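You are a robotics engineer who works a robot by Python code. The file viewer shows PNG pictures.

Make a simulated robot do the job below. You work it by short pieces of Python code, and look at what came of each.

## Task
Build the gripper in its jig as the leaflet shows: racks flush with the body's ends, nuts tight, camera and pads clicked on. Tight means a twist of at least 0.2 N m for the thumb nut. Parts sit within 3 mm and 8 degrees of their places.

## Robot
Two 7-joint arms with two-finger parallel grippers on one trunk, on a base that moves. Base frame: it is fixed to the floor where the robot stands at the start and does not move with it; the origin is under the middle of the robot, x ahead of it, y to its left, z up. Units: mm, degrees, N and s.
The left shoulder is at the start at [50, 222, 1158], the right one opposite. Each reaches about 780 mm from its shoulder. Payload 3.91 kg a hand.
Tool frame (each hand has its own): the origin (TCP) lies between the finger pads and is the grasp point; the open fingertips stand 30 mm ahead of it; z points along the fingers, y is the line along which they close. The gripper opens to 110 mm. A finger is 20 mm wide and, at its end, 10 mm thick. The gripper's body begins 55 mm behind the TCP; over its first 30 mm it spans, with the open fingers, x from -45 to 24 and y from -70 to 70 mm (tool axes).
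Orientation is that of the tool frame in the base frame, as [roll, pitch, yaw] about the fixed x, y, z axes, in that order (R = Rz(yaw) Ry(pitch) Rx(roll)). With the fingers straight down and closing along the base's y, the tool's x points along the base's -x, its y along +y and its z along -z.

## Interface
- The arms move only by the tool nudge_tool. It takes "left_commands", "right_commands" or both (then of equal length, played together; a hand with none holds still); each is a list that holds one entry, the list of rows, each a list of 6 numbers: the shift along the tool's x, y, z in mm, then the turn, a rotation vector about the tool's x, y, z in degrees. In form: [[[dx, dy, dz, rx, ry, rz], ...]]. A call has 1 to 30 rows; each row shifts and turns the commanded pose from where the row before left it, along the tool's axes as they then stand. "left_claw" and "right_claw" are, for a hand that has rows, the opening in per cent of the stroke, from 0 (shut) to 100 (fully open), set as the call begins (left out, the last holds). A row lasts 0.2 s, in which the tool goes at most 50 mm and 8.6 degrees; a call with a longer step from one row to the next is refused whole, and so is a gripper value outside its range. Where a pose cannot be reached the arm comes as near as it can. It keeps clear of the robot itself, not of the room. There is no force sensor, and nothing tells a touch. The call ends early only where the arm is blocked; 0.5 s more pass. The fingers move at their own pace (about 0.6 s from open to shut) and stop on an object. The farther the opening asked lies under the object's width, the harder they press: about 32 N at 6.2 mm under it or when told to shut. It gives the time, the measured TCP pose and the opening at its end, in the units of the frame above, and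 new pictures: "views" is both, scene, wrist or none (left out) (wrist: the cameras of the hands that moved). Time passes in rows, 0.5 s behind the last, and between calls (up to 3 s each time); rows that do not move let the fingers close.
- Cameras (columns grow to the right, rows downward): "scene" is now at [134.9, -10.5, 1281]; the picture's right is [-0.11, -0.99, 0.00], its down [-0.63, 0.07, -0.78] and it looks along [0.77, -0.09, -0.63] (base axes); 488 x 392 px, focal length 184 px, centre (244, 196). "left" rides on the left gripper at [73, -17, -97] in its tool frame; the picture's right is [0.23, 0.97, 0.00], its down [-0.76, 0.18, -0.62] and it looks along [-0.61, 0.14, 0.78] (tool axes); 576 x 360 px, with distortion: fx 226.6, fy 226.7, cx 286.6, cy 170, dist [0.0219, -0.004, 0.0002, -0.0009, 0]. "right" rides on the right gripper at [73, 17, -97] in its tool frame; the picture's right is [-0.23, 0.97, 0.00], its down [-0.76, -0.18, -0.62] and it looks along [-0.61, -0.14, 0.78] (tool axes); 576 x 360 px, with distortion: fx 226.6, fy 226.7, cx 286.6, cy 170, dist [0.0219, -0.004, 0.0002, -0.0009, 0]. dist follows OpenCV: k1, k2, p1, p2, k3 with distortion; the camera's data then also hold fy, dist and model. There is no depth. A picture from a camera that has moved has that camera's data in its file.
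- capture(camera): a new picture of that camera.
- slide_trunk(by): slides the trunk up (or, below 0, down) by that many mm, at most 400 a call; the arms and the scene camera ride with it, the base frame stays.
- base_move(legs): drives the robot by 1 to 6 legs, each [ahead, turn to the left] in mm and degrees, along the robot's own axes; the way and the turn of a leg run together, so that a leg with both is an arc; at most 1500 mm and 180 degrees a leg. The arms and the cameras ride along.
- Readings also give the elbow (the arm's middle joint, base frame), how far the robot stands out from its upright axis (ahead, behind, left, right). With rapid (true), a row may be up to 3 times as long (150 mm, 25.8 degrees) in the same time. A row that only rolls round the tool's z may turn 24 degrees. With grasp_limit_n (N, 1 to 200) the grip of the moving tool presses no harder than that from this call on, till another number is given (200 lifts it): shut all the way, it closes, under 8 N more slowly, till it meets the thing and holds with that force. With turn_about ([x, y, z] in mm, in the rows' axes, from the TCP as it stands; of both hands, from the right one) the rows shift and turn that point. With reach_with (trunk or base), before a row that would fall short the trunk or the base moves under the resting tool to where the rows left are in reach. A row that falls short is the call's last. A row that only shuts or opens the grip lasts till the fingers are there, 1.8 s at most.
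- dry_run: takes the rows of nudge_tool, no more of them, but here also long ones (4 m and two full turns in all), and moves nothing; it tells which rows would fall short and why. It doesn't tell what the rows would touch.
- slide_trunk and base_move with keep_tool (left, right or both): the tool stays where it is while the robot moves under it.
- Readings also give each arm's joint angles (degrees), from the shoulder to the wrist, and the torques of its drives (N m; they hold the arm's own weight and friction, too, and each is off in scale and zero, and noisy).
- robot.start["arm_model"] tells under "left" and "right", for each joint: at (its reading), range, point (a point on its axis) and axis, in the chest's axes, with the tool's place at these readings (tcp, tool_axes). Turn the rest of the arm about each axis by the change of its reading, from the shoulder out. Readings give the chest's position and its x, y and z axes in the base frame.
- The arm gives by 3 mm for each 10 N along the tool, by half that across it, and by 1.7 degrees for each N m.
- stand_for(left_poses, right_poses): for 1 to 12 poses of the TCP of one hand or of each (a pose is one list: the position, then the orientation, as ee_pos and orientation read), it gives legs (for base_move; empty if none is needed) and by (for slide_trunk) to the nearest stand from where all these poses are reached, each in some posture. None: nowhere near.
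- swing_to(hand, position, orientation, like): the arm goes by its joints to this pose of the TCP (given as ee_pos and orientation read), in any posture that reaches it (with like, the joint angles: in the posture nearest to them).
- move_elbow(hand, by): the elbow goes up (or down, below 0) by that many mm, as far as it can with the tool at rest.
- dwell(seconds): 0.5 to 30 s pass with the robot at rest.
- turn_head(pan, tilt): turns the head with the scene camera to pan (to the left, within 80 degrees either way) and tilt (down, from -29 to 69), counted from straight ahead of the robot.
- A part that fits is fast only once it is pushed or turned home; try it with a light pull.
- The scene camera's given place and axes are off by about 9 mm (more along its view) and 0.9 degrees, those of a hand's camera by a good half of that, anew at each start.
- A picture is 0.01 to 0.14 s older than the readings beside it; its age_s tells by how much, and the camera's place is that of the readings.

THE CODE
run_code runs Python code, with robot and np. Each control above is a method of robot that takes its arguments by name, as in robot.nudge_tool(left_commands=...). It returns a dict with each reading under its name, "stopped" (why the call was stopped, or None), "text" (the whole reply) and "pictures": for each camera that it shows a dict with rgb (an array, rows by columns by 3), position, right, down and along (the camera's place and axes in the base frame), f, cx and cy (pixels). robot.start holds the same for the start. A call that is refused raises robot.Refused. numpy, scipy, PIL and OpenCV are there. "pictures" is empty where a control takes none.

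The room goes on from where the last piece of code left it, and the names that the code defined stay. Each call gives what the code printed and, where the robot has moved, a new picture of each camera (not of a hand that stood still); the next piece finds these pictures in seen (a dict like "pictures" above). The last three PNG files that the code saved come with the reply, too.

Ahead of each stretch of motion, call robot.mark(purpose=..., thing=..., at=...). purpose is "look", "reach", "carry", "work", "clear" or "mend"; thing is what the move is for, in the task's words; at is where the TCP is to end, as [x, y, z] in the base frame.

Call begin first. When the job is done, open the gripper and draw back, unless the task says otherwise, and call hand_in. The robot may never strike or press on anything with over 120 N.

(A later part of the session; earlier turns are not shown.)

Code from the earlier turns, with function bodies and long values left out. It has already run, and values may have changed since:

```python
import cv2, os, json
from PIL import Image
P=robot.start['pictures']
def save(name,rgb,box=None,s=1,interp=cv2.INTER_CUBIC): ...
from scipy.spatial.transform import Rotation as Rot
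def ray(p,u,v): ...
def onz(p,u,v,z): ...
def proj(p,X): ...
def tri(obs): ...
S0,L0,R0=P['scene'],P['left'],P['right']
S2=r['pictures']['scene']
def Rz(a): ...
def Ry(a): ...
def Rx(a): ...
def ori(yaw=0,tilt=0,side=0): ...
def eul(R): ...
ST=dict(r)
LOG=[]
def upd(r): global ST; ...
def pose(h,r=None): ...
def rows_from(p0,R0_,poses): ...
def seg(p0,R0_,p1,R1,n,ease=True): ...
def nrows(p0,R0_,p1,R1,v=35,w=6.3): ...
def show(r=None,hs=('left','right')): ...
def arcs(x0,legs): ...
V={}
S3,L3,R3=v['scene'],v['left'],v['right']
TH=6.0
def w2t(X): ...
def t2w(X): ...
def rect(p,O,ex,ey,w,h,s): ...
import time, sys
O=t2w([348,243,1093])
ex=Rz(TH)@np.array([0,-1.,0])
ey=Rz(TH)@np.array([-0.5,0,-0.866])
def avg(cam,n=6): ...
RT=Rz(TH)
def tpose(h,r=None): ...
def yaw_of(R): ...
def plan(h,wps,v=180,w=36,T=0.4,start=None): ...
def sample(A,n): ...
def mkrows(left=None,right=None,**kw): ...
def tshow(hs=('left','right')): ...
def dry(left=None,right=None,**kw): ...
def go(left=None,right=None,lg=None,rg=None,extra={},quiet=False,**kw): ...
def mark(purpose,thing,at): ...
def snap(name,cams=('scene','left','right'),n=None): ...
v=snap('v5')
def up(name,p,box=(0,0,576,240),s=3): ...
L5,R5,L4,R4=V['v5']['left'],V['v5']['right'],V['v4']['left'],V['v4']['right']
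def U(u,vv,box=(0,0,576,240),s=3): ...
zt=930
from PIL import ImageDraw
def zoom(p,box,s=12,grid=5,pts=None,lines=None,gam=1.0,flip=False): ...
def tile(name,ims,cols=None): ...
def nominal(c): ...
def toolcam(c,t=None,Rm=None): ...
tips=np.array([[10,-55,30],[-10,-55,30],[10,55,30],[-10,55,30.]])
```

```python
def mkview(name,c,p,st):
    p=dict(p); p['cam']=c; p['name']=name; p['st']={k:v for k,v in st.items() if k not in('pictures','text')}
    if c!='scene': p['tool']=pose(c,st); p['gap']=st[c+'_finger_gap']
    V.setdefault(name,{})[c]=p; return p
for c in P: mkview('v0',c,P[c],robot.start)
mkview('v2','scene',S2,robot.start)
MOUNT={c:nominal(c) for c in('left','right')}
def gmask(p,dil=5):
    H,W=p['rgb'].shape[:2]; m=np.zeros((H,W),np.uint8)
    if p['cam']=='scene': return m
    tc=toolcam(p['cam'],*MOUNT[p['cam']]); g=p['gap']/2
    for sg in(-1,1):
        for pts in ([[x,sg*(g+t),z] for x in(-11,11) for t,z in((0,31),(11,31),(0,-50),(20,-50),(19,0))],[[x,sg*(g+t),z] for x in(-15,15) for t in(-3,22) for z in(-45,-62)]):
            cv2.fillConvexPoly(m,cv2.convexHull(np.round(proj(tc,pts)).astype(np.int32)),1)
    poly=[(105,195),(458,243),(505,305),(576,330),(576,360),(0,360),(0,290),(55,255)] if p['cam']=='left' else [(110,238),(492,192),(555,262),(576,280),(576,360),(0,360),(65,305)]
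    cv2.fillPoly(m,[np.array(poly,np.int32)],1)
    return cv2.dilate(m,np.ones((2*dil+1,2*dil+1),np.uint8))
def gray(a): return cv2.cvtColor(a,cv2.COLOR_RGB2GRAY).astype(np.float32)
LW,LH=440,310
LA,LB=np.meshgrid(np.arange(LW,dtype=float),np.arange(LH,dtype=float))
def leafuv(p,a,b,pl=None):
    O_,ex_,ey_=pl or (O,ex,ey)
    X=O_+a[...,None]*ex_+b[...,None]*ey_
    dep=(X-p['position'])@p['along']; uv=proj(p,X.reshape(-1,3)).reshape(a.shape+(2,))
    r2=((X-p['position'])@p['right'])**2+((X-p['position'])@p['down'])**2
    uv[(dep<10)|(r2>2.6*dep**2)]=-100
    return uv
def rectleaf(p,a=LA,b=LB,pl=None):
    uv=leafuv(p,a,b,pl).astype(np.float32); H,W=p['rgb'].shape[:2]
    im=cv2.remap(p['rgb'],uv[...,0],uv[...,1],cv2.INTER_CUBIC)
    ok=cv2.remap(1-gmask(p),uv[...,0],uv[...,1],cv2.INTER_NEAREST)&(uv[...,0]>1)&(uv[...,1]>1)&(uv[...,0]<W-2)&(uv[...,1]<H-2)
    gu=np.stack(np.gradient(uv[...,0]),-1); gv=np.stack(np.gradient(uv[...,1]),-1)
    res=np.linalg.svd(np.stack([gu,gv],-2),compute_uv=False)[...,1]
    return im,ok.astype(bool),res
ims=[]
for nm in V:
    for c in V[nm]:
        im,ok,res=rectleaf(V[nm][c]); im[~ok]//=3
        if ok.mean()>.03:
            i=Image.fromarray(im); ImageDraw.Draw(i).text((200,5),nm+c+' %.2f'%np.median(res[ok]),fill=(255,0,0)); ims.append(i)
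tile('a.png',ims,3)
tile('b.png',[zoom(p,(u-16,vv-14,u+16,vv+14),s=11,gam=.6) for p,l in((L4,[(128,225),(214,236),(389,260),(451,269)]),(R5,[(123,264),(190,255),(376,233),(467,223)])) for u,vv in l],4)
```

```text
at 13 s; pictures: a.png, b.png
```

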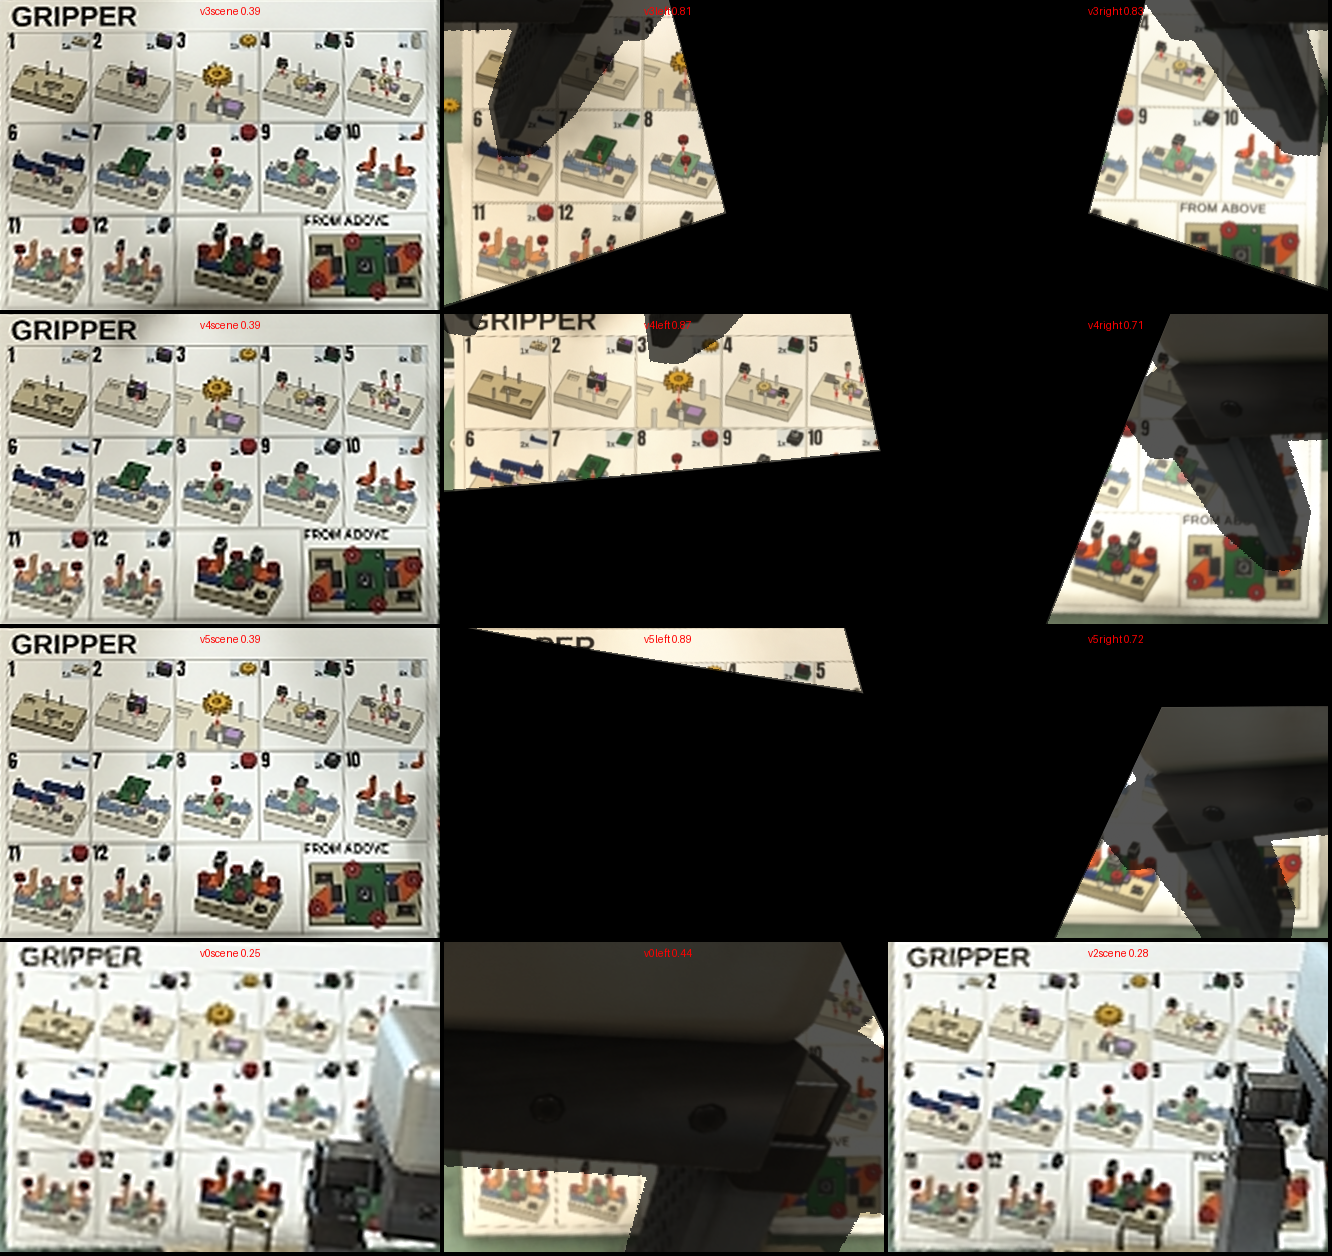

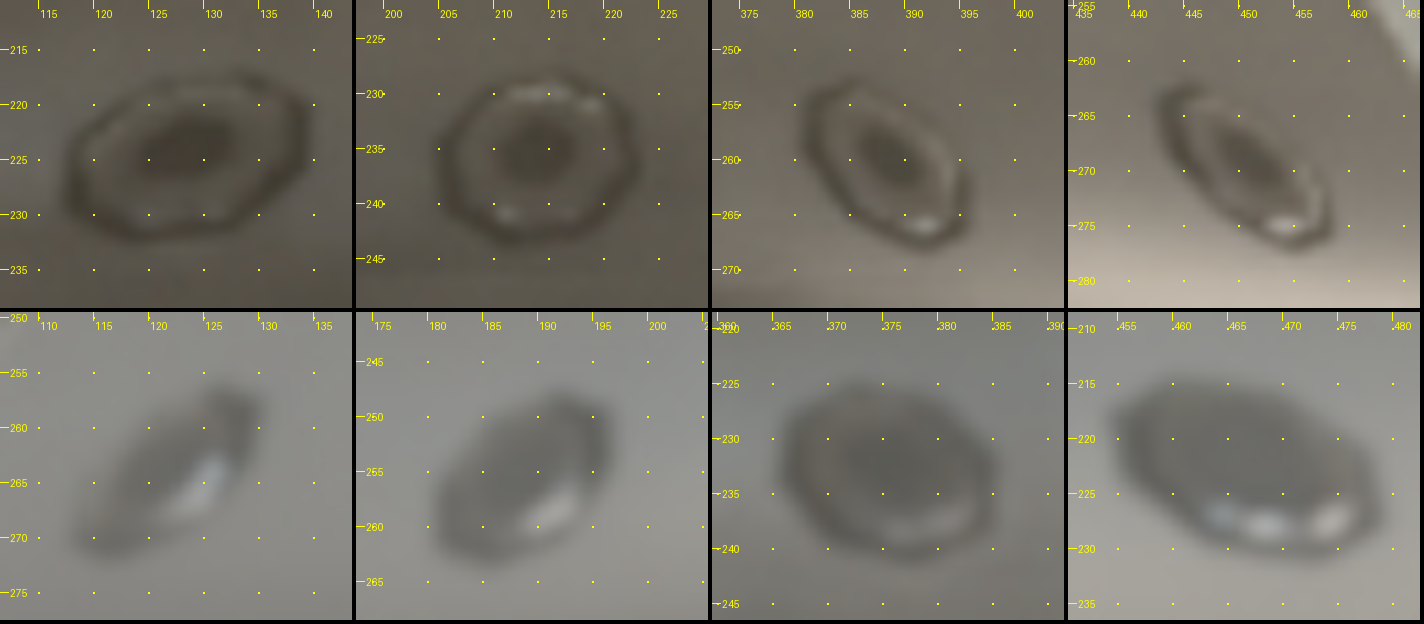

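```python
from scipy.sparse import lil_matrix
DEL={c:np.zeros(6) for c in('scene','left','right')}   # mount corrections in the camera's axes (mm, deg)
VN={}                                                   # per-view corrections
def Rcam(p):
    M=np.stack([p['right'],p['down'],p['along']],1); u,_,vt=np.linalg.svd(M); return u@vt
def withd(p,*ds):
    t=np.array(p['position'],float); R=Rcam(p)
    for d in ds:
        t=t+R@d[:3]; R=R@Rot.from_rotvec(np.radians(d[3:])).as_matrix()
    q=dict(p); q.update(position=t,right=R[:,0],down=R[:,1],along=R[:,2]); return q
def cal(p,own=True): return withd(p,DEL[p['cam']],VN.get((p['name'],p['cam']),np.zeros(6))*own)
PL=(O.copy(),ex.copy(),ey.copy())
ref=np.mean([rectleaf(V[n]['scene'])[0].astype(np.float32) for n in('v3',)],0)
g=cv2.GaussianBlur(gray(ref.astype(np.uint8)),(0,0),1.2)
m=np.zeros(g.shape,np.uint8); m[11:296,11:-11]=1
LP=cv2.goodFeaturesToTrack(g,260,0.02,11,mask=m,blockSize=9)[:,0].astype(int); LP=np.r_[LP,[[20,16]]]
print(len(LP))
def hp(a,s=1.0):
    a=cv2.GaussianBlur(a.astype(np.float32),(0,0),s); return a/(cv2.GaussianBlur(a,(0,0),14)+30)
def match(p,sr=20,hw=10,thr=0.8):
    q=cal(p); a,b=np.meshgrid(np.arange(-30,LW+30.),np.arange(-30,LH+30.))
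    im,ok,res=rectleaf(q,a,b,PL)
    if ok.mean()<.02: return {}
    im=im.astype(np.float32); im[~ok]=np.median(im[ok],0)
    A=hp(im,1.4); B=hp(ref,1.0); out={}; er=cv2.erode(ok.astype(np.uint8),np.ones((2*hw+1,2*hw+1),np.uint8))
    for k,(x,y) in enumerate(LP):
        T_=B[y-hw:y+hw+1,x-hw:x+hw+1]
        if T_.shape[:2]!=(2*hw+1,)*2: continue
        W_=A[y+30-hw-sr:y+30+hw+sr+1,x+30-hw-sr:x+30+hw+sr+1]
        if W_.shape[:2]!=(2*(hw+sr)+1,)*2: continue
        C=cv2.matchTemplate(W_,T_,cv2.TM_CCOEFF_NORMED); j,i=np.unravel_index(C.argmax(),C.shape)
        if C[j,i]<thr or min(i,j)==0 or max(i,j)==2*sr or not er[y+30+j-sr,x+30+i-sr] or res[y+30,x+30]<.2: continue
        gx=(C[j,i+1]-C[j,i-1])/2; gy=(C[j+1,i]-C[j-1,i])/2; Hs=np.array([[C[j,i+1]-2*C[j,i]+C[j,i-1],(C[j+1,i+1]+C[j-1,i-1]-C[j+1,i-1]-C[j-1,i+1])/4],[0,C[j+1,i]-2*C[j,i]+C[j-1,i]]]); Hs[1,0]=Hs[0,1]
        if np.linalg.eigvalsh(Hs).max()>-0.004: continue
        d=-np.linalg.solve(Hs,[gx,gy])
        if abs(d).max()>1: continue
        out[k]=np.array([x+i-sr+d[0],y+j-sr+d[1]])
    if len(out)<5: return {}
    ks=list(out); src=LP[ks].astype(np.float32); dst=np.array([out[k] for k in ks],np.float32)
    Hm,inl=(cv2.findHomography(src,dst,cv2.RANSAC,1.5) if len(ks)>14 else cv2.estimateAffine2D(src,dst,method=cv2.RANSAC,ransacReprojThreshold=1.5))
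    if Hm is None: return {}
    return {k:leafuv(q,dst[i:i+1,0].astype(float),dst[i:i+1,1].astype(float),PL)[0] for i,k in enumerate(ks) if inl[i,0]}
LOBS={}
for nm in V:
    for c in V[nm]:
        LOBS[nm,c]=match(V[nm][c]); print(nm,c,len(LOBS[nm,c]),end='; ')
TIP={'left':np.array([[200.7,110.3],[200.6,138.3],[369.7,146.6],[358.1,169.3]]),'right':np.array([[204.2,139.3],[215.7,162.7],[379.8,105.8],[378.8,133.8]])}
SCR={'left':np.array([(128.5,224.6),(214.2,235.6),(388.6,260.4),(450.7,269.8)]),'right':np.array([(121.6,264.0),(188.6,255.7),(375.5,233.0),(466.7,223.0)])}
POBS={}  # name -> list of (view, cam, u, v)
LQ=LP.astype(float).copy(); PT={}
GP=np.array([9.4,30,25,25,55,-60.])
def BA(st=0.5,sr=0.08,verbose=True):
    global PL,LQ,GP
    views=sorted(set([k for k in LOBS if LOBS[k]])|set((o[0],o[1]) for n in POBS for o in POBS[n]))
    names=list(POBS)
    for n in names:
        if n not in PT: PT[n]=tri([(cal(V[o[0]][o[1]]),o[2],o[3]) for o in POBS[n]])[0]
    cs=['scene','left','right']; nv=len(views); i_v=18; i_pl=i_v+6*nv; i_g=i_pl+6; i_q=i_g+6; i_p=i_q+2*len(LQ)
    x0=np.r_[np.concatenate([DEL[c] for c in cs]),np.concatenate([VN.get(k,np.zeros(6)) for k in views]),np.zeros(6),GP,LQ.ravel(),np.array([PT[n] for n in names]).ravel()]
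    O_,ex_,ey_=PL; Rp=np.stack([ex_,ey_,np.cross(ex_,ey_)],1); Cn=O_+220*ex_+155*ey_
    def plane(x):
        R=Rp@Rot.from_rotvec(np.radians(x[i_pl+3:i_pl+6])).as_matrix(); c_=Cn+x[i_pl:i_pl+3]; return c_-220*R[:,0]-155*R[:,1],R[:,0],R[:,1]
    def res(x,sp=False,parts=False):
        out=[];dep=[];tags=[]
        def add(r,d,t): out.append(np.ravel(r)); dep.append(d); tags.append(t)
        o_,e1,e2=plane(x); Q=x[i_q:i_p].reshape(-1,2); X=o_+Q[:,:1]*e1+Q[:,1:]*e2; Pn=x[i_p:].reshape(-1,3)
        for j,k in enumerate(views):
            ci=cs.index(k[1]); q=withd(V[k[0]][k[1]],x[6*ci:6*ci+6],x[i_v+6*j:i_v+6*j+6]); base=list(range(6*ci,6*ci+6))+list(range(i_v+6*j,i_v+6*j+6))
            ks=list(LOBS.get(k,{}))
            if ks: add((proj(q,X[ks])-np.array([LOBS[k][i] for i in ks]))/0.4,[base+list(range(i_pl,i_pl+6))+[i_q+2*i,i_q+2*i+1] for i in ks for _ in(0,1)] if sp else 0,('leaf',)+k)
            for ni,n in enumerate(names):
                for o in POBS[n]:
                    if (o[0],o[1])==k: add((proj(q,Pn[ni])[0]-o[2:4])/0.4,[base+list(range(i_p+3*ni,i_p+3*ni+3))]*2,(n,)+k)
            add(x[i_v+6*j:i_v+6*j+6]/([st]*3+[sr]*3),[[i_v+6*j+i] for i in range(6)],('prior',)+k)
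        for ci,c in enumerate(cs): add(x[6*ci:6*ci+6]/([8]*3+[.8]*3 if ci==0 else [4]*3+[.5]*3),[[6*ci+i] for i in range(6)],('mount',c))
        w,tz,sx,y1,y2,sz=x[i_g:i_q]
        for ci,c in((1,'left'),(2,'right')):
            q=withd(toolcam(c),x[6*ci:6*ci+6]); d=list(range(6*ci,6*ci+6))+list(range(i_g,i_q))
            add((proj(q,[[w,-55,tz],[-w,-55,tz],[w,55,tz],[-w,55,tz]])-TIP[c])/0.3,[d]*8,('tip',c))
            add((proj(q,[[sx,-y2,sz],[sx,-y1,sz],[sx,y1,sz],[sx,y2,sz]])-SCR[c])/0.4,[d]*8,('scr',c))
        add([(tz-29.7)/0.6],[[i_g+1]],('tz',))
        add((Q-LP)/8.,[[i_q+i] for i in range(2*len(Q))],('q',))
        if parts: return dict(zip(tags,out))
        r=np.concatenate(out)
        if sp:
            S=lil_matrix((len(r),len(x)),dtype=int); i=0
            for d in dep:
                for row in d: S[i,row]=1; i+=1
            return S
        return r
    from scipy.optimize._numdiff import approx_derivative, group_columns
    S=res(x0,sp=True).tocsc(); gr=group_columns(S); x=x0.copy()
    for it in range(8):
        r=res(x); J=approx_derivative(res,x,method='2-point',abs_step=1e-4,sparsity=(S,gr)); w=1/np.sqrt(1+(r/2.5)**2) if it else np.ones(len(r))
        Jw=J.multiply(w[:,None]).tocsr(); Hh=(Jw.T@Jw).toarray(); dx=-np.linalg.solve(Hh+1e-6*np.eye(len(x)),Jw.T@(w*r)); x=x+dx
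        if abs(dx).max()<0.01: break
    sd=np.sqrt(np.diag(np.linalg.inv(Hh+1e-6*np.eye(len(x)))))
    for ci,c in enumerate(cs): DEL[c]=x[6*ci:6*ci+6]
    for j,k in enumerate(views): VN[k]=x[i_v+6*j:i_v+6*j+6]
    PL=plane(x); LQ=x[i_q:i_p].reshape(-1,2); GP=x[i_g:i_q]
    for ni,n in enumerate(names): PT[n]=x[i_p+3*ni:i_p+3*ni+3]
    for c in('left','right'):
        q=withd(toolcam(c),DEL[c]); MOUNT[c]=(q['position'],Rcam(q))
    if verbose:
        with np.printoptions(precision=2):
            for ci,c in enumerate(cs): print(c,DEL[c],'+-',sd[6*ci:6*ci+6])
            print('GP',GP,'mounts',MOUNT['left'][0],MOUNT['right'][0]); pr=res(x,parts=True)
            for k in views: print(k,VN[k],len(LOBS.get(k,{})),'rms %.2f'%(0.4*np.sqrt(np.mean(pr[('leaf',)+k]**2))) if ('leaf',)+k in pr else '')
            for k in pr:
                if k[0] in('tip','scr'): print(k,pr[k]*(.3 if k[0]=='tip' else .4))
            for ni,n in enumerate(names): print(n,w2t(PT[n]),'+-',sd[i_p+3*ni:i_p+3*ni+3],'res',np.array([np.linalg.norm(pr[k])*.4 for k in pr if k[0]==n]))
            print('leaf O',w2t(PL[0]),RT.T@PL[1],RT.T@PL[2])
t0=time.time(); BA(); print(time.time()-t0)
```

```text
261
v3 scene 261; v3 left 3; v3 right 56; v4 scene 259; v4 left 94; v4 right 35; v5 scene 259; v5 left 0; v5 right 7; v0 scene 183; v0 right 0; v0 left 0; v2 scene 207; scene [ 8.14 -8.83 -6.15  0.37 -0.14 -0.13] +- [1.14 1.1  0.86 0.12 0.1  0.08]
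left [ 0.09 -0.89 -3.44  0.57  0.07 -0.23] +- [0.27 0.54 0.5  0.17 0.09 0.06]
right [-4.1   0.39  0.19 -0.2   0.63 -1.02] +- [0.21 0.54 0.5  0.17 0.08 0.06]
GP [  9.64  29.7   23.37  24.64  44.88 -63.48] mounts [ 75.79 -17.86 -99.13] [ 73.52  13.21 -97.09]
('v0', 'scene') [ 0.1   0.41 -1.78 -0.06  0.01 -0.01] 183 rms 0.08
('v2', 'scene') [-0.04  1.01 -1.28 -0.03 -0.03  0.01] 207 rms 0.08
('v3', 'left') [-12.88   9.07  -0.02  -0.02  -0.02  -2.45] 3 rms 11.41
('v3', 'right') [-0.6   0.28  0.38 -0.06 -0.06 -0.01] 56 rms 0.09
('v3', 'scene') [-0.01 -0.32  0.38  0.03  0.01 -0.  ] 261 rms 0.06
('v4', 'left') [ 2.79  0.39 -0.33 -0.02 -0.01 -0.01] 94 rms 0.06
('v4', 'right') [ 0.41 -0.09  0.23  0.02 -0.    0.04] 35 rms 0.10
('v4', 'scene') [ 0.01 -0.36  0.48  0.03  0.01  0.  ] 259 rms 0.06
('v5', 'right') [-0.4  -0.69 -0.14  0.06  0.   -0.06] 7 rms 0.12
('v5', 'scene') [-0.04 -0.38  0.38  0.03  0.01 -0.  ] 259 rms 0.05
('tip', 'left') [-0.02  0.13  0.02 -0.36  0.53  0.3  -0.07 -0.18]
('scr', 'left') [ 0.09 -0.09 -0.2   0.27 -0.16  0.   -0.01 -0.25]
('tip', 'right') [ 0.05 -0.05  0.49 -0.08  0.31 -0.15 -0.15  0.36]
('scr', 'right') [-0.18  0.28 -0.01  0.02 -0.03  0.08 -0.08 -0.29]
leaf O [ 339.49  235.1  1117.51] [ 0.01 -1.   -0.  ] [-0.5  -0.   -0.87]
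1.4662609100341797
at 13 s; pictures: none, as the robot has not moved
```

```python
VN.pop(('v3','left')); LOBS['v3','left']={}
BA(verbose=False)
def rematch(sr=8):
    for nm in V:
        for c in V[nm]:
            o=match(V[nm][c],sr=sr); LOBS[nm,c]=o if len(o)>=6 else {}; print(nm,c,len(o),end='; ')
    print()
rematch(14); BA()
print('LQ-LP',np.abs(LQ-LP).max(0))
def tproj(p,X): return proj(cal(p),t2w(np.atleast_2d(np.array(X,float))))
def tonz(p,u,vv,z): return w2t(onz(cal(p),u,vv,z))
def ttri(obs): 
    X,e=tri([(cal(p),u,vv) for p,u,vv in obs]); return w2t(X),e
def around(X,views,hw=20,s=10,pts=None,lines=None,gam=1.0,hh=None,grid=5):
    ims=[]
    for p in views:
        u,vv=tproj(p,X)[0]
        if not(-10<u<p['rgb'].shape[1]+10 and -10<vv<p['rgb'].shape[0]+10): continue
        im=zoom(p,(u-hw,vv-(hh or hw),u+hw,vv+(hh or hw)),s=s,grid=grid,pts=None if pts is None else tproj(p,pts),lines=[(tproj(p,l),c) for l,c in (lines or [])],gam=gam,flip=p['cam']!='scene')
        ImageDraw.Draw(im).text((30,im.height-14),p['name']+' '+p['cam'],fill=(255,255,255)); ims.append(im)
    return ims
S3,L3,R3=V['v3']['scene'],V['v3']['left'],V['v3']['right']; S5=V['v5']['scene']; L0,R0,S0,S2=V['v0']['left'],V['v0']['right'],V['v0']['scene'],V['v2']['scene']
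tile('a.png',around([146,-259,850],[S3,R4,R5],hw=35,s=7,gam=.8)+around([90,-176,840],[S3,R4,R5],hw=35,s=7,gam=.8),3)
```

```text
v3 scene 259; v3 left 62; v3 right 54; v4 scene 259; v4 left 98; v4 right 33; v5 scene 260; v5 left 0; v5 right 6; v0 scene 180; v0 right 0; v0 left 8; v2 scene 211; 
scene [10.22 -9.14 -5.35  0.39 -0.19 -0.15] +- [0.92 1.02 0.8  0.12 0.09 0.07]
left [-0.06 -0.92 -3.46  0.55  0.14 -0.25] +- [0.23 0.5  0.49 0.13 0.08 0.06]
right [-4.04  0.39  0.17 -0.2   0.61 -1.03] +- [0.2  0.51 0.49 0.15 0.07 0.06]
GP [  9.63  29.69  23.26  24.71  45.   -63.42] mounts [ 75.79 -18.01 -99.13] [ 73.52  13.27 -97.11]
('v0', 'left') [ 0.47  0.1   0.08 -0.02  0.13 -0.01] 8 rms 0.09
('v0', 'scene') [ 0.12  0.3  -0.56 -0.04  0.01 -0.  ] 180 rms 0.08
('v2', 'scene') [ 0.05  0.42 -0.51 -0.01 -0.01  0.01] 211 rms 0.07
('v3', 'left') [-0.07  0.49  0.1  -0.05 -0.02 -0.05] 62 rms 0.07
('v3', 'right') [-1.05  0.29  0.51 -0.04 -0.07 -0.01] 54 rms 0.10
('v3', 'scene') [-0.05 -0.2   0.28  0.01  0.   -0.01] 259 rms 0.06
('v4', 'left') [ 0.68 -0.11 -0.53  0.02 -0.04  0.02] 98 rms 0.05
('v4', 'right') [ 0.12 -0.02  0.19  0.02 -0.03  0.03] 33 rms 0.10
('v4', 'scene') [-0.   -0.25  0.38  0.01 -0.    0.  ] 259 rms 0.06
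('v5', 'right') [-0.66 -0.45 -0.2   0.05  0.   -0.06] 6 rms 0.18
('v5', 'scene') [-0.08 -0.26  0.28  0.02 -0.   -0.  ] 260 rms 0.06
('tip', 'left') [-0.05  0.07 -0.04 -0.42  0.45  0.34 -0.15 -0.17]
('scr', 'left') [ 0.07 -0.07 -0.13  0.3  -0.11  0.02 -0.06 -0.25]
('tip', 'right') [ 0.07 -0.03  0.51 -0.08  0.31 -0.13 -0.14  0.37]
('scr', 'right') [-0.16  0.23 -0.03 -0.01 -0.02  0.08 -0.03 -0.28]
leaf O [ 338.78  233.45 1118.13] [ 0.01 -1.   -0.  ] [-0.5  -0.   -0.87]
LQ-LP [9.5 6.5]
at 13 s; pictures: a.png
```

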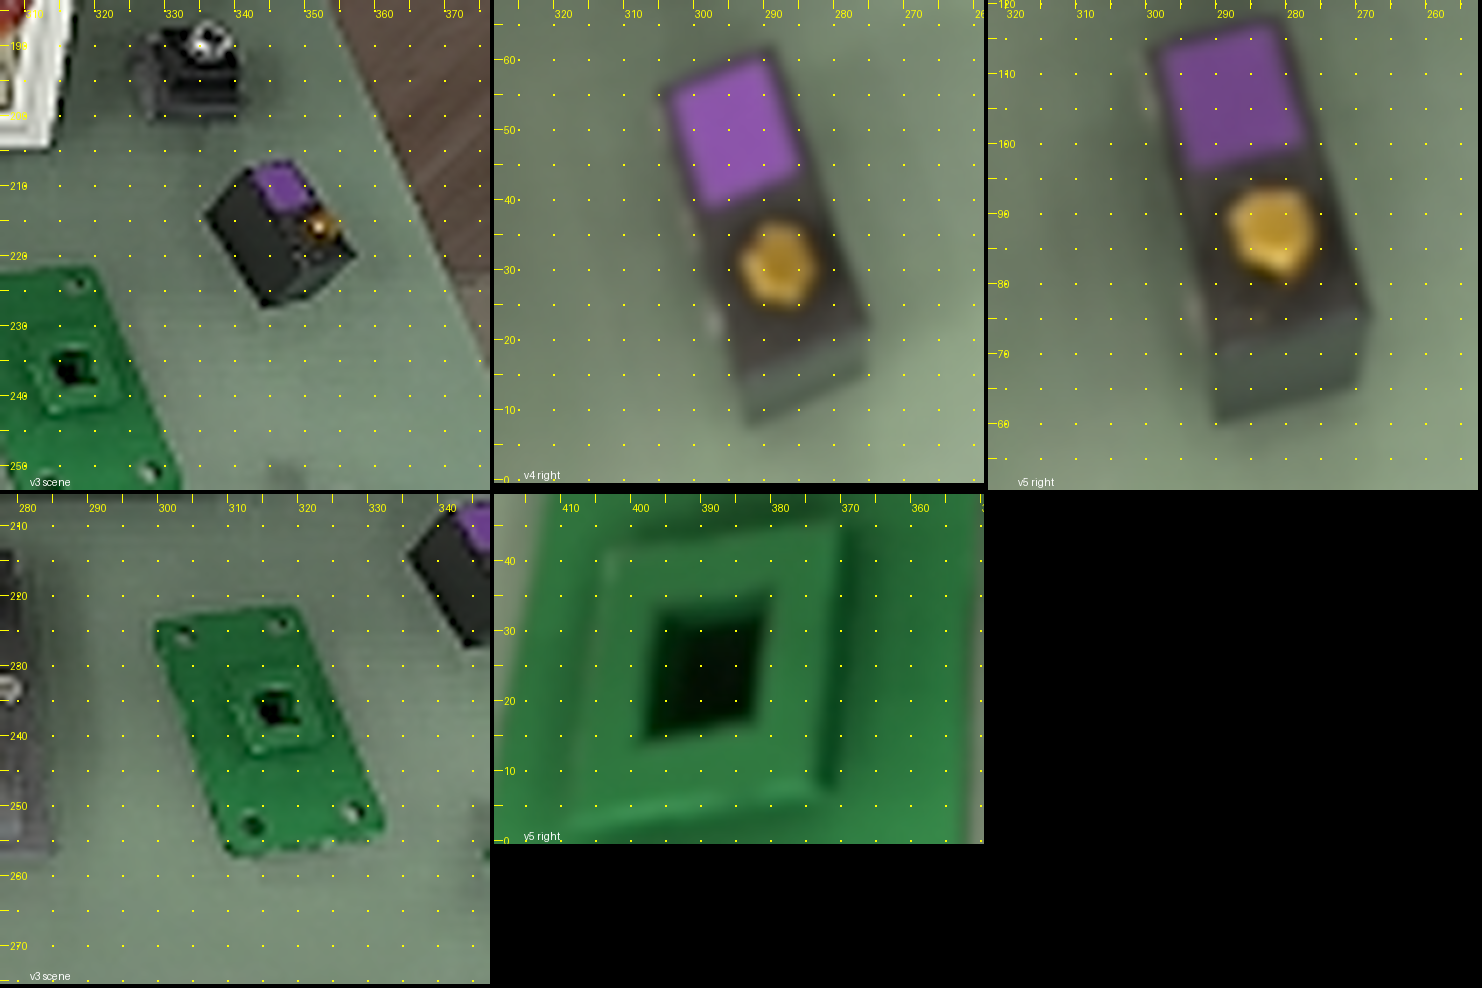

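```python
for n,o in dict(bfl=[(S3,344.3,227.4),(R4,293.5,7.3),(R5,290,60)],tfr=[(S3,357.3,219.8),(R4,276,21.7),(R5,267.3,75.5)],tbl=[(S3,342.3,207.3),(R4,305.3,55.7),(R5,299.8,113.8)],tbr=[(S3,348,206.3),(R4,289.7,62.2),(R5,281.5,118.3)],shaft=[(S3,352.3,215.7),(R4,289,30.3),(R5,281.3,88.2)],
   FL=[(S0,141,236),(S2,160.5,169.5),(L0,328.5,97),(S3,87.5,282)],FR=[(S0,330.5,205),(S2,358,154.5),(S3,396.5,285),(R0,201,201)],BL=[(L3,274.7,174.7),(L5,*U(501,434))],BR=[(R3,292.3,171.3),(L5,*U(1363,363))],gear=[(L3,236.7,144.7),(L5,*U(630,558))],nut1=[(S3,124.3,245.7),(L0,288.2,135.8)]).items():
    print(n,*ttri(o))
tile('a.png',[zoom(S3,(195,200,290,262),s=12),zoom(L0,(60,90,165,165),s=11,flip=True)],1)
tile('b.png',[zoom(R5,(440,0,576,110),s=8,flip=True),zoom(R4,(400,0,576,70),s=7,flip=True)],1)
```

```text
bfl [ 122.  -257.2  851.3] [0.3, 0.2, 0.4]
tfr [ 126.9 -275.9  881.6] [0.2, 0.3, 0.4]
tbl [ 158.9 -248.8  885.4] [0.2, 0.3, 0.3]
tbr [ 164.4 -265.6  882.3] [0.7, 0.5, 0.7]
shaft [ 134.6 -264.2  887.3] [0.2, 0.8, 1.0]
FL [ -3.1 319.3 845. ] [0.8, 0.6, 1.2, 0.2]
FR [  -8.2 -321.1  853.5] [4.1, 2.2, 0.9, 2.0]
BL [557.9 319.3 843.3] [0.3, 0.3]
BR [ 554.1 -331.2  845. ] [1.4, 1.4]
gear [461.9 216.7 851.6] [0.7, 0.7]
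nut1 [ 70.7 263.  858.3] [0.1, 0.1]
at 13 s; pictures: a.png, b.png
```

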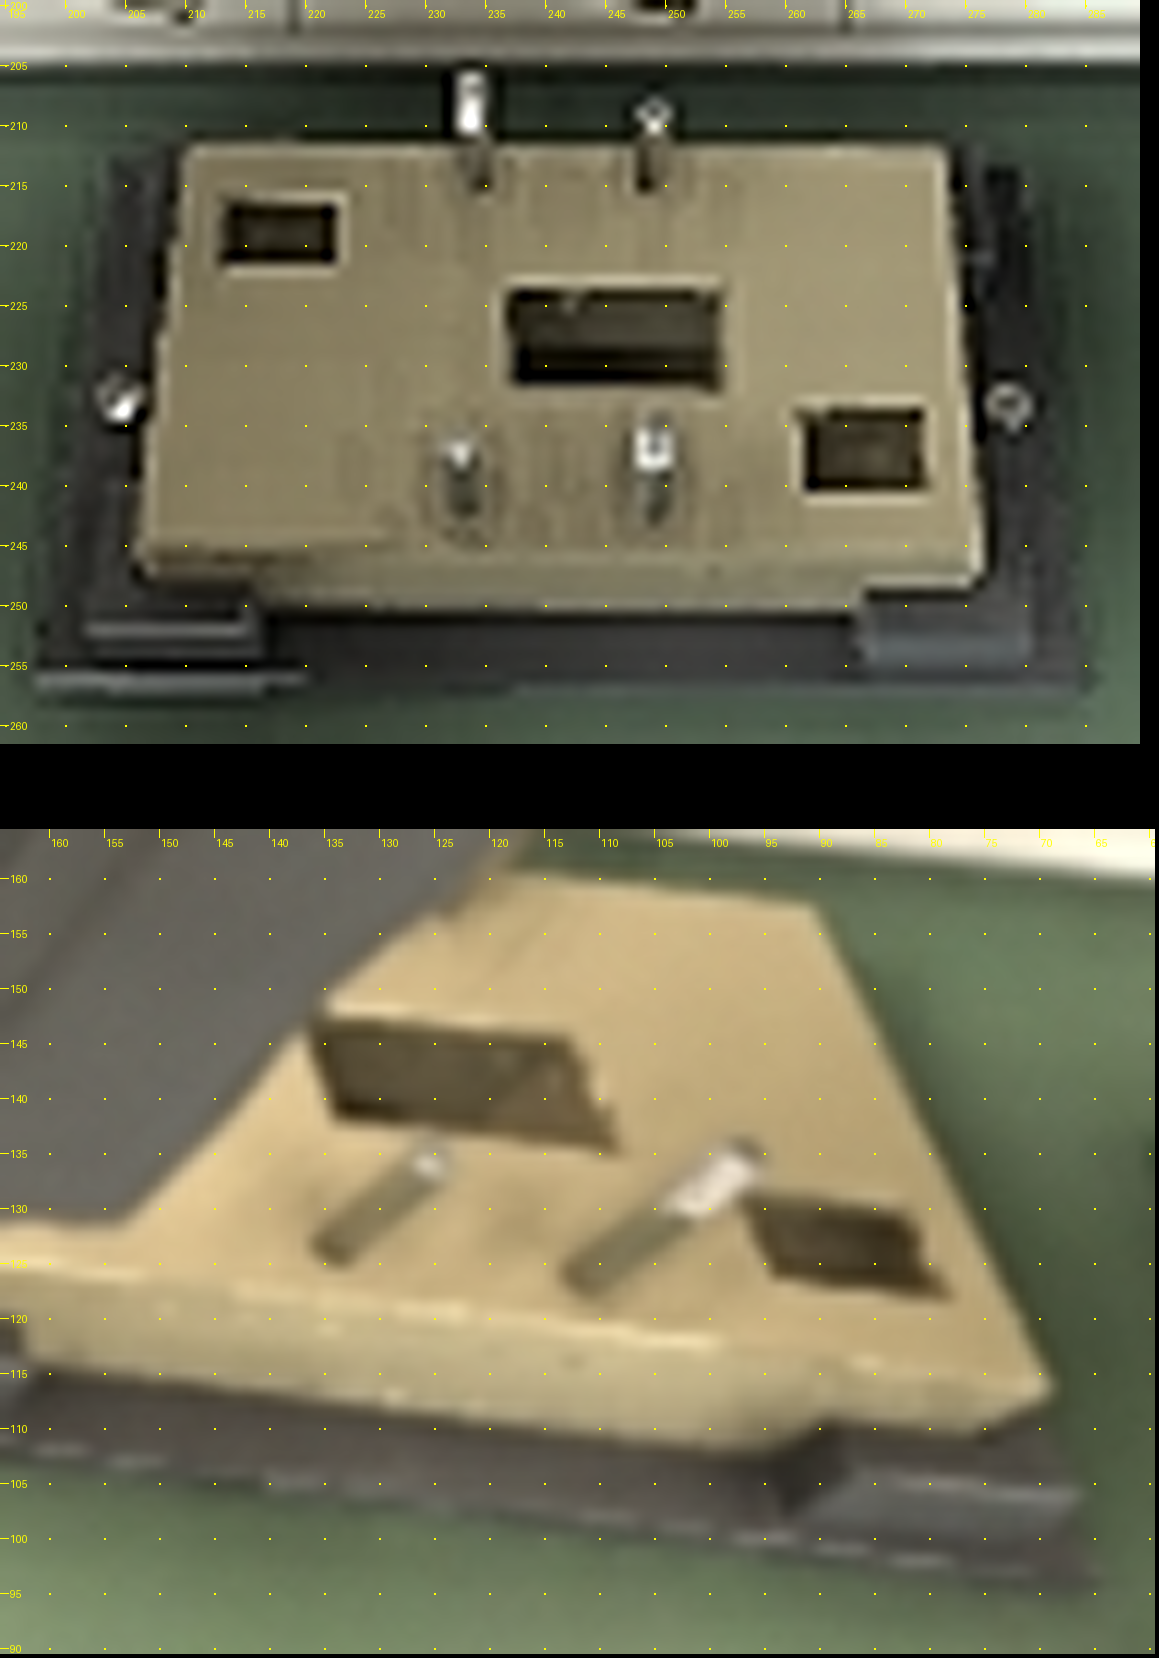

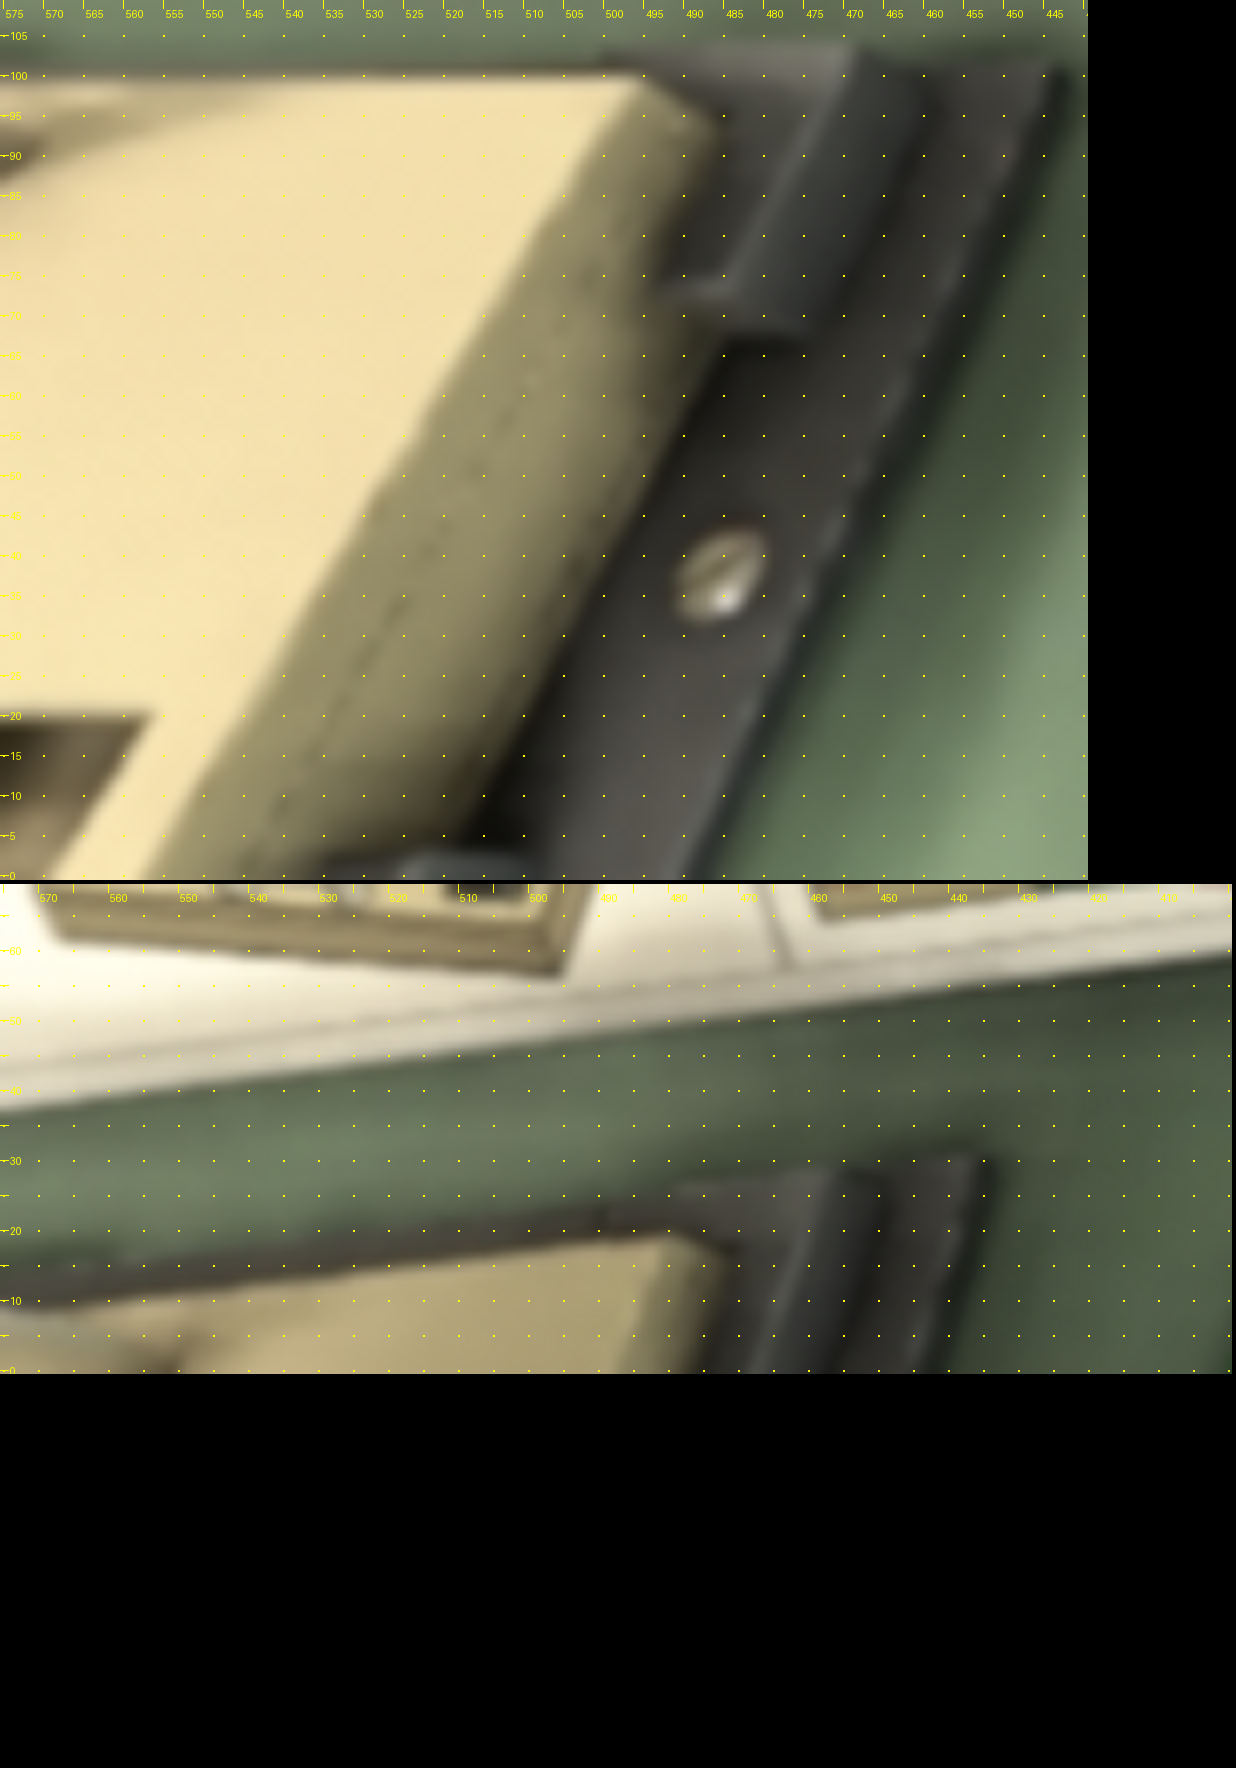

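```python
def ob(n,*os_): POBS[n]=[(p['name'],p['cam'],u,vv) for p,u,vv in os_]; PT.pop(n,None)
ob('bodyBR',(S3,273.7,211.3),(L0,90.3,157.7),(R5,495,100),(R4,479.5,19.7))
ob('swR_BR',(S3,271.7,233.4),(L0,81.5,129.7),(R5,555.7,20.3))
ob('screwR',(S3,278.5,233.3),(R5,485.3,37.5))
ob('mpBR',(S3,254.7,223.5),(L0,112.5,145.5))
ob('mpFL',(S3,236.7,231.7),(L0,134,138))
ob('mpFR',(S3,254.9,232),(L0,108,135.2))
ob('bodyFR',(S3,276.7,246.5),(L0,68.5,114))
ob('pinFLtop',(S3,232.8,237),(L0,125,134.3))
ob('pinFRtop',(S3,249,235.5),(L0,97.3,134.3))
ob('pinFLbase',(S3,233.2,241.7),(L0,134,126.3))
ob('pinFRbase',(S3,249,242),(L0,111.5,123.7))
ob('m_bfl',(S3,344.3,227.4),(R4,293.5,7.3),(R5,290,60))
ob('m_tfr',(S3,357.3,219.8),(R4,276,21.7),(R5,267.3,75.5))
ob('tabFL',(S0,141,236),(S2,160.5,169.5),(L0,328.5,97),(S3,87.5,282))
BA()
for n,u,vv in [('bodyBL',209.5,211.3),('bodyFL',205.7,245.7),('swL_BL',213,216.5),('swL_FR',222.7,221.7),('swR_FL',261.5,240.5),('mpBL',236.5,223.5),('pinBLbase',234.3,214.7),('pinBRbase',248.5,214.7)]: print(n,tonz(S3,u,vv,w2t(PT['bodyBR'])[2]))
```

```text
scene [10.23 -9.47 -5.1   0.38 -0.19 -0.15] +- [0.86 1.   0.75 0.11 0.09 0.07]
left [-0.07 -1.09 -3.43  0.5   0.14 -0.25] +- [0.23 0.48 0.49 0.13 0.08 0.05]
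right [-4.02  0.21  0.2  -0.26  0.61 -1.01] +- [0.19 0.49 0.49 0.14 0.07 0.05]
GP [  9.64  29.73  23.26  24.75  45.07 -63.28] mounts [ 75.9  -18.05 -99.  ] [ 73.63  13.32 -96.98]
('v0', 'left') [ 0.5  -0.07  0.01 -0.02  0.1   0.02] 8 rms 0.15
('v0', 'scene') [ 0.11  0.29 -0.61 -0.04  0.01 -0.  ] 180 rms 0.08
('v2', 'scene') [ 0.05  0.39 -0.54 -0.   -0.01  0.02] 211 rms 0.07
('v3', 'left') [-0.14  0.52  0.14 -0.05 -0.01 -0.07] 62 rms 0.07
('v3', 'right') [-0.92  0.3   0.53 -0.04 -0.07 -0.01] 54 rms 0.10
('v3', 'scene') [-0.04 -0.2   0.34  0.02 -0.   -0.01] 259 rms 0.06
('v4', 'left') [ 0.63 -0.08 -0.47  0.03 -0.03  0.02] 98 rms 0.05
('v4', 'right') [ 0.11  0.12  0.22  0.   -0.01  0.01] 33 rms 0.10
('v4', 'scene') [-0.   -0.23  0.38  0.01 -0.   -0.  ] 259 rms 0.06
('v5', 'right') [-0.5  -0.54 -0.23  0.05 -0.02 -0.02] 6 rms 0.19
('v5', 'scene') [-0.08 -0.25  0.28  0.02 -0.   -0.01] 260 rms 0.06
('tip', 'left') [-0.05  0.09 -0.04 -0.4   0.47  0.34 -0.15 -0.18]
('scr', 'left') [ 0.06 -0.04 -0.12  0.31 -0.1   0.   -0.06 -0.29]
('tip', 'right') [ 0.06 -0.02  0.51 -0.08  0.3  -0.16 -0.14  0.34]
('scr', 'right') [-0.14  0.24 -0.04 -0.01 -0.03  0.08 -0.03 -0.29]
bodyBR [147.65 -80.85 883.23] +- [0.55 0.55 0.89] res [0.15 0.39 0.19 0.12]
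swR_BR [ 90.74 -72.22 883.56] +- [0.55 0.56 0.86] res [0.3  0.3  0.05]
screwR [105.33 -92.76 853.97] +- [0.63 0.88 1.33] res [0.23 0.08]
mpBR [116.33 -34.75 882.09] +- [1.31 1.   1.85] res [0.   0.01]
mpFL [ 95.01   6.28 883.56] +- [1.18 0.86 1.78] res [0.01 0.02]
mpFR [ 95.21 -34.4  883.05] +- [1.2  0.98 1.8 ] res [0.16 0.22]
bodyFR [ 63.23 -79.83 883.71] +- [1.12 1.13 1.78] res [0.43 0.91]
pinFLtop [ 71.74  12.89 910.06] +- [1.02 0.8  1.57] res [0.17 0.24]
pinFRtop [ 71.15 -20.13 919.18] +- [1.   0.87 1.52] res [0.16 0.23]
pinFLbase [ 71.42  13.24 884.86] +- [1.07 0.83 1.73] res [0.1  0.13]
pinFRbase [ 71.64 -20.8  884.13] +- [1.09 0.93 1.75] res [0.24 0.36]
m_bfl [ 122.24 -257.1   851.62] +- [0.68 0.46 1.98] res [0.1  0.12 0.15]
m_tfr [ 127.06 -275.81  881.71] +- [0.68 0.47 1.89] res [0.05 0.22 0.21]
tabFL [ -2.87 319.72 844.69] +- [0.88 0.98 1.6 ] res [0.52 0.45 0.32 0.03]
leaf O [ 338.82  233.51 1118.25] [ 0.01 -1.   -0.  ] [-0.5  -0.   -0.87]
bodyBL [148.   73.3 883.2]
bodyFL [ 62.6  71.8 883.2]
swL_BL [133.8  63.4 883.2]
swL_FR [120.1  39.5 883.2]
swR_FL [ 74.7 -48.3 883.2]
mpBL [115.6   7.3 883.2]
pinBLbase [138.8  13.2 883.2]
pinBRbase [139.  -20.6 883.2]
at 13 s; pictures: none, as the robot has not moved
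```

```python
_tp={}
def tool_from_cam(p):
    t,Rm=nominal(p['cam']); R=Rcam(p)@Rm.T; return np.array(p['position'])-R@t,R
def tpose(h,r=None):
    key=(h,ST['time_s'])
    if key not in _tp: _tp[key]=tool_from_cam(dict(robot.capture(camera=h)['pictures'][h],cam=h))
    p,R=_tp[key]; return w2t(p),RT.T@R
def vtool(p,own=True):
    q=cal(p,own); t,Rm=MOUNT[p['cam']]; R=Rcam(q)@Rm.T; return w2t(q['position']-R@t),RT.T@R
def tshow(hs=('left','right')):
    for h in hs:
        p,R=tpose(h); print(h,np.round(p,2).tolist(),'read',w2t(ST[h+'_ee_pos']),'yaw %.2f'%yaw_of(R),'z-axis',np.round(np.degrees(R[:2,2]),2).tolist(),'gap',ST[h+'_finger_gap'],'\n   q',ST[h+'_joint angles'],'tq',ST[h+'_joint torques'],'elb',w2t(ST[h+'_elbow']))
    b=ST['robot x, y, heading']
    print('t',ST['time_s'],'stopped',ST['stopped'],'base',w2t([b[0],b[1],0])[:2],round(b[2]-TH,1),'chest',w2t(ST['chest position']))
tshow()
for z in(882.5,):
    c=np.array([tonz(R5,*q,z) for q in[(267.3,75.5),(281.5,118.3),(299.8,113.8),(290.5,71)]]); print(c,c.mean(0),np.degrees(np.arctan2(*(c[1]+c[2]-c[0]-c[3])[1::-1])))
mark('reach','the motor',[143,-262.3,905])
go(left=[([280,170,1180],ori(-10,5)),([110,210,1030],ori(-15,0))],right=[([143,-262.3,935],ori(15,0))],rg=50)
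v=snap('v6')
tile('a.png',around([143,-262.3,882],[v['right']],hw=45,s=10,gam=.8)+around([105,-4,883],[v['left']],hw=90,s=6),2)
```

```text
left [385.28, 91.96, 1210.32] read [ 384.    91.6 1209.2] yaw -19.78 z-axis [7.93, -2.54] gap 109.9 
   q [113.0, 0.6, -80.2, 26.5, -89.7, 106.7, -172.2] tq [14.43, 1.23, 2.02, 0.65, -0.04, -0.2, 0.2] elb [ 119.1  206.8 1276.9]
right [146.02, -256.93, 978.62] read [ 144.6 -259.2  978.6] yaw 11.94 z-axis [-0.06, 0.08] gap 109.9 
   q [90.4, 68.4, -87.6, 126.2, -88.2, 92.1, -134.0] tq [8.02, 0.47, 5.48, -0.34, 0.05, -0.01, 0.02] elb [ -22.1 -492.5 1157. ]
t 12.8 stopped None base [-202.1   -0.5] 0.1 chest [-203.8   -1.4 1156.4]
[[ 126.9 -275.9  882.5]
 [ 164.6 -264.9  882.5]
 [ 160.2 -248.2  882.5]
 [ 123.4 -257.   882.5]] [ 143.7 -261.5  882.5] 14.90049313743482
left [108.21, 210.21, 1034.39] read [ 109.2  209.6 1032.9] yaw -15.37 z-axis [-0.23, 0.08] gap 109.9 
   q [105.5, 61.9, -92.0, 132.6, -76.5, 93.8, -124.4] tq [7.31, -1.37, 4.36, -0.17, -0.19, -0.1, 0.1] elb [  -0.9  474.3 1199.9]
right [140.76, -263.61, 935.75] read [ 142.7 -266.2  936.7] yaw 14.98 z-axis [-0.26, -0.17] gap 50.0 
   q [84.5, 69.6, -91.1, 126.3, -95.1, 86.4, -138.0] tq [8.01, 1.1, 5.36, 0.06, -0.02, -0.06, -0.02] elb [ -31.9 -494.6 1150.5]
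t 15.7 stopped None base [-202.1   -0.5] 0.1 chest [-203.6   -0.5 1158.6]
at 16 s; pictures: scene, right, left
```

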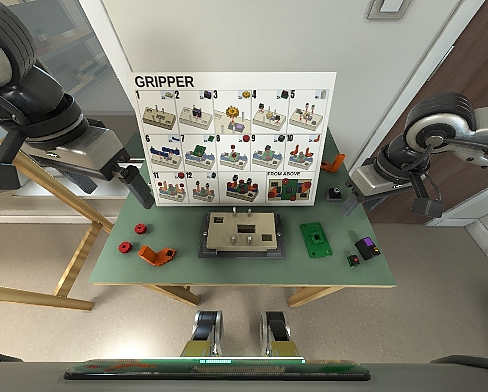

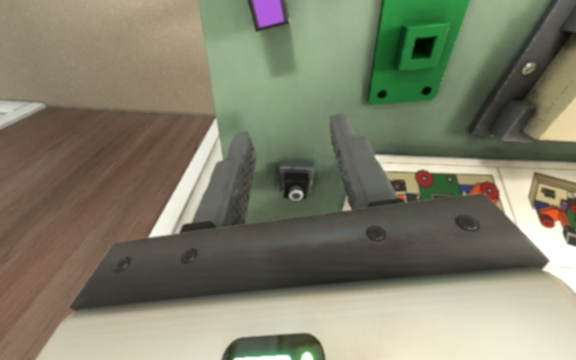

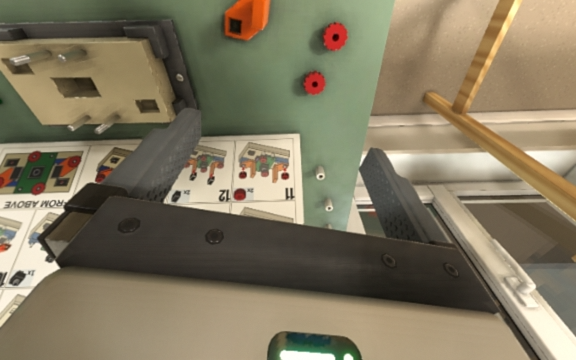

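```python
S6,L6,R6=v['scene'],v['left'],v['right']
print(os.listdir('.')); print(LOG[-1])
tile('a.png',[zoom(S5,(290,140,400,290),s=6,grid=10),zoom(S6,(290,140,400,290),s=6,grid=10)],2)
tile('b.png',[zoom(R6,(225,0,325,90),s=9,flip=True),zoom(S6,(340,225,395,275),s=14)],2)
```

```text
['now.json', '.link', '.new', 'a.png', '.mark', 'c.png', '.shown', 'printed.txt', 'pics', 'b.png']
{'stopped': None, 'time_s': 15.7, 'left_ee_pos': [649.7, 156.9, 1032.9], 'left_orientation': [-180.0, -0.2, 170.6], 'left_finger_gap': 109.9, 'left_joint angles': [105.5, 61.9, -92.0, 132.6, -76.5, 93.8, -124.4], 'left_joint torques': [7.31, -1.37, 4.36, -0.17, -0.19, -0.1, 0.1], 'left_elbow': [512.5, 408.6, 1199.9], 'right_ee_pos': [732.7, -312.8, 936.7], 'right_orientation': [-179.9, -0.3, -159.0], 'right_finger_gap': 50.0, 'right_joint angles': [84.5, 69.6, -91.1, 126.3, -95.1, 86.4, -138.0], 'right_joint torques': [8.01, 1.1, 5.36, 0.06, -0.02, -0.06, -0.02], 'right_elbow': [583.0, -558.2, 1150.5], "left joints allow a turn about the tool's z of": [50.0, -300.0], "right joints allow a turn about the tool's z of": [310.0, -30.0], 'trunk travel left (down, up)': [-399.0, 84.0], 'robot x, y, heading': [362.1, -84.6, 6.1], 'stands out': [393.0, 293.0, 533.0, 556.0], 'chest position': [360.6, -84.8, 1158.6], 'chest axes': [[0.9943, 0.1068, 0.0001], [-0.1068, 0.9943, -0.0001], [-0.0001, 0.0001, 1.0]], 'head pan, tilt': [-0.1, 54.9]}
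at 16 s; pictures: a.png, b.png
```

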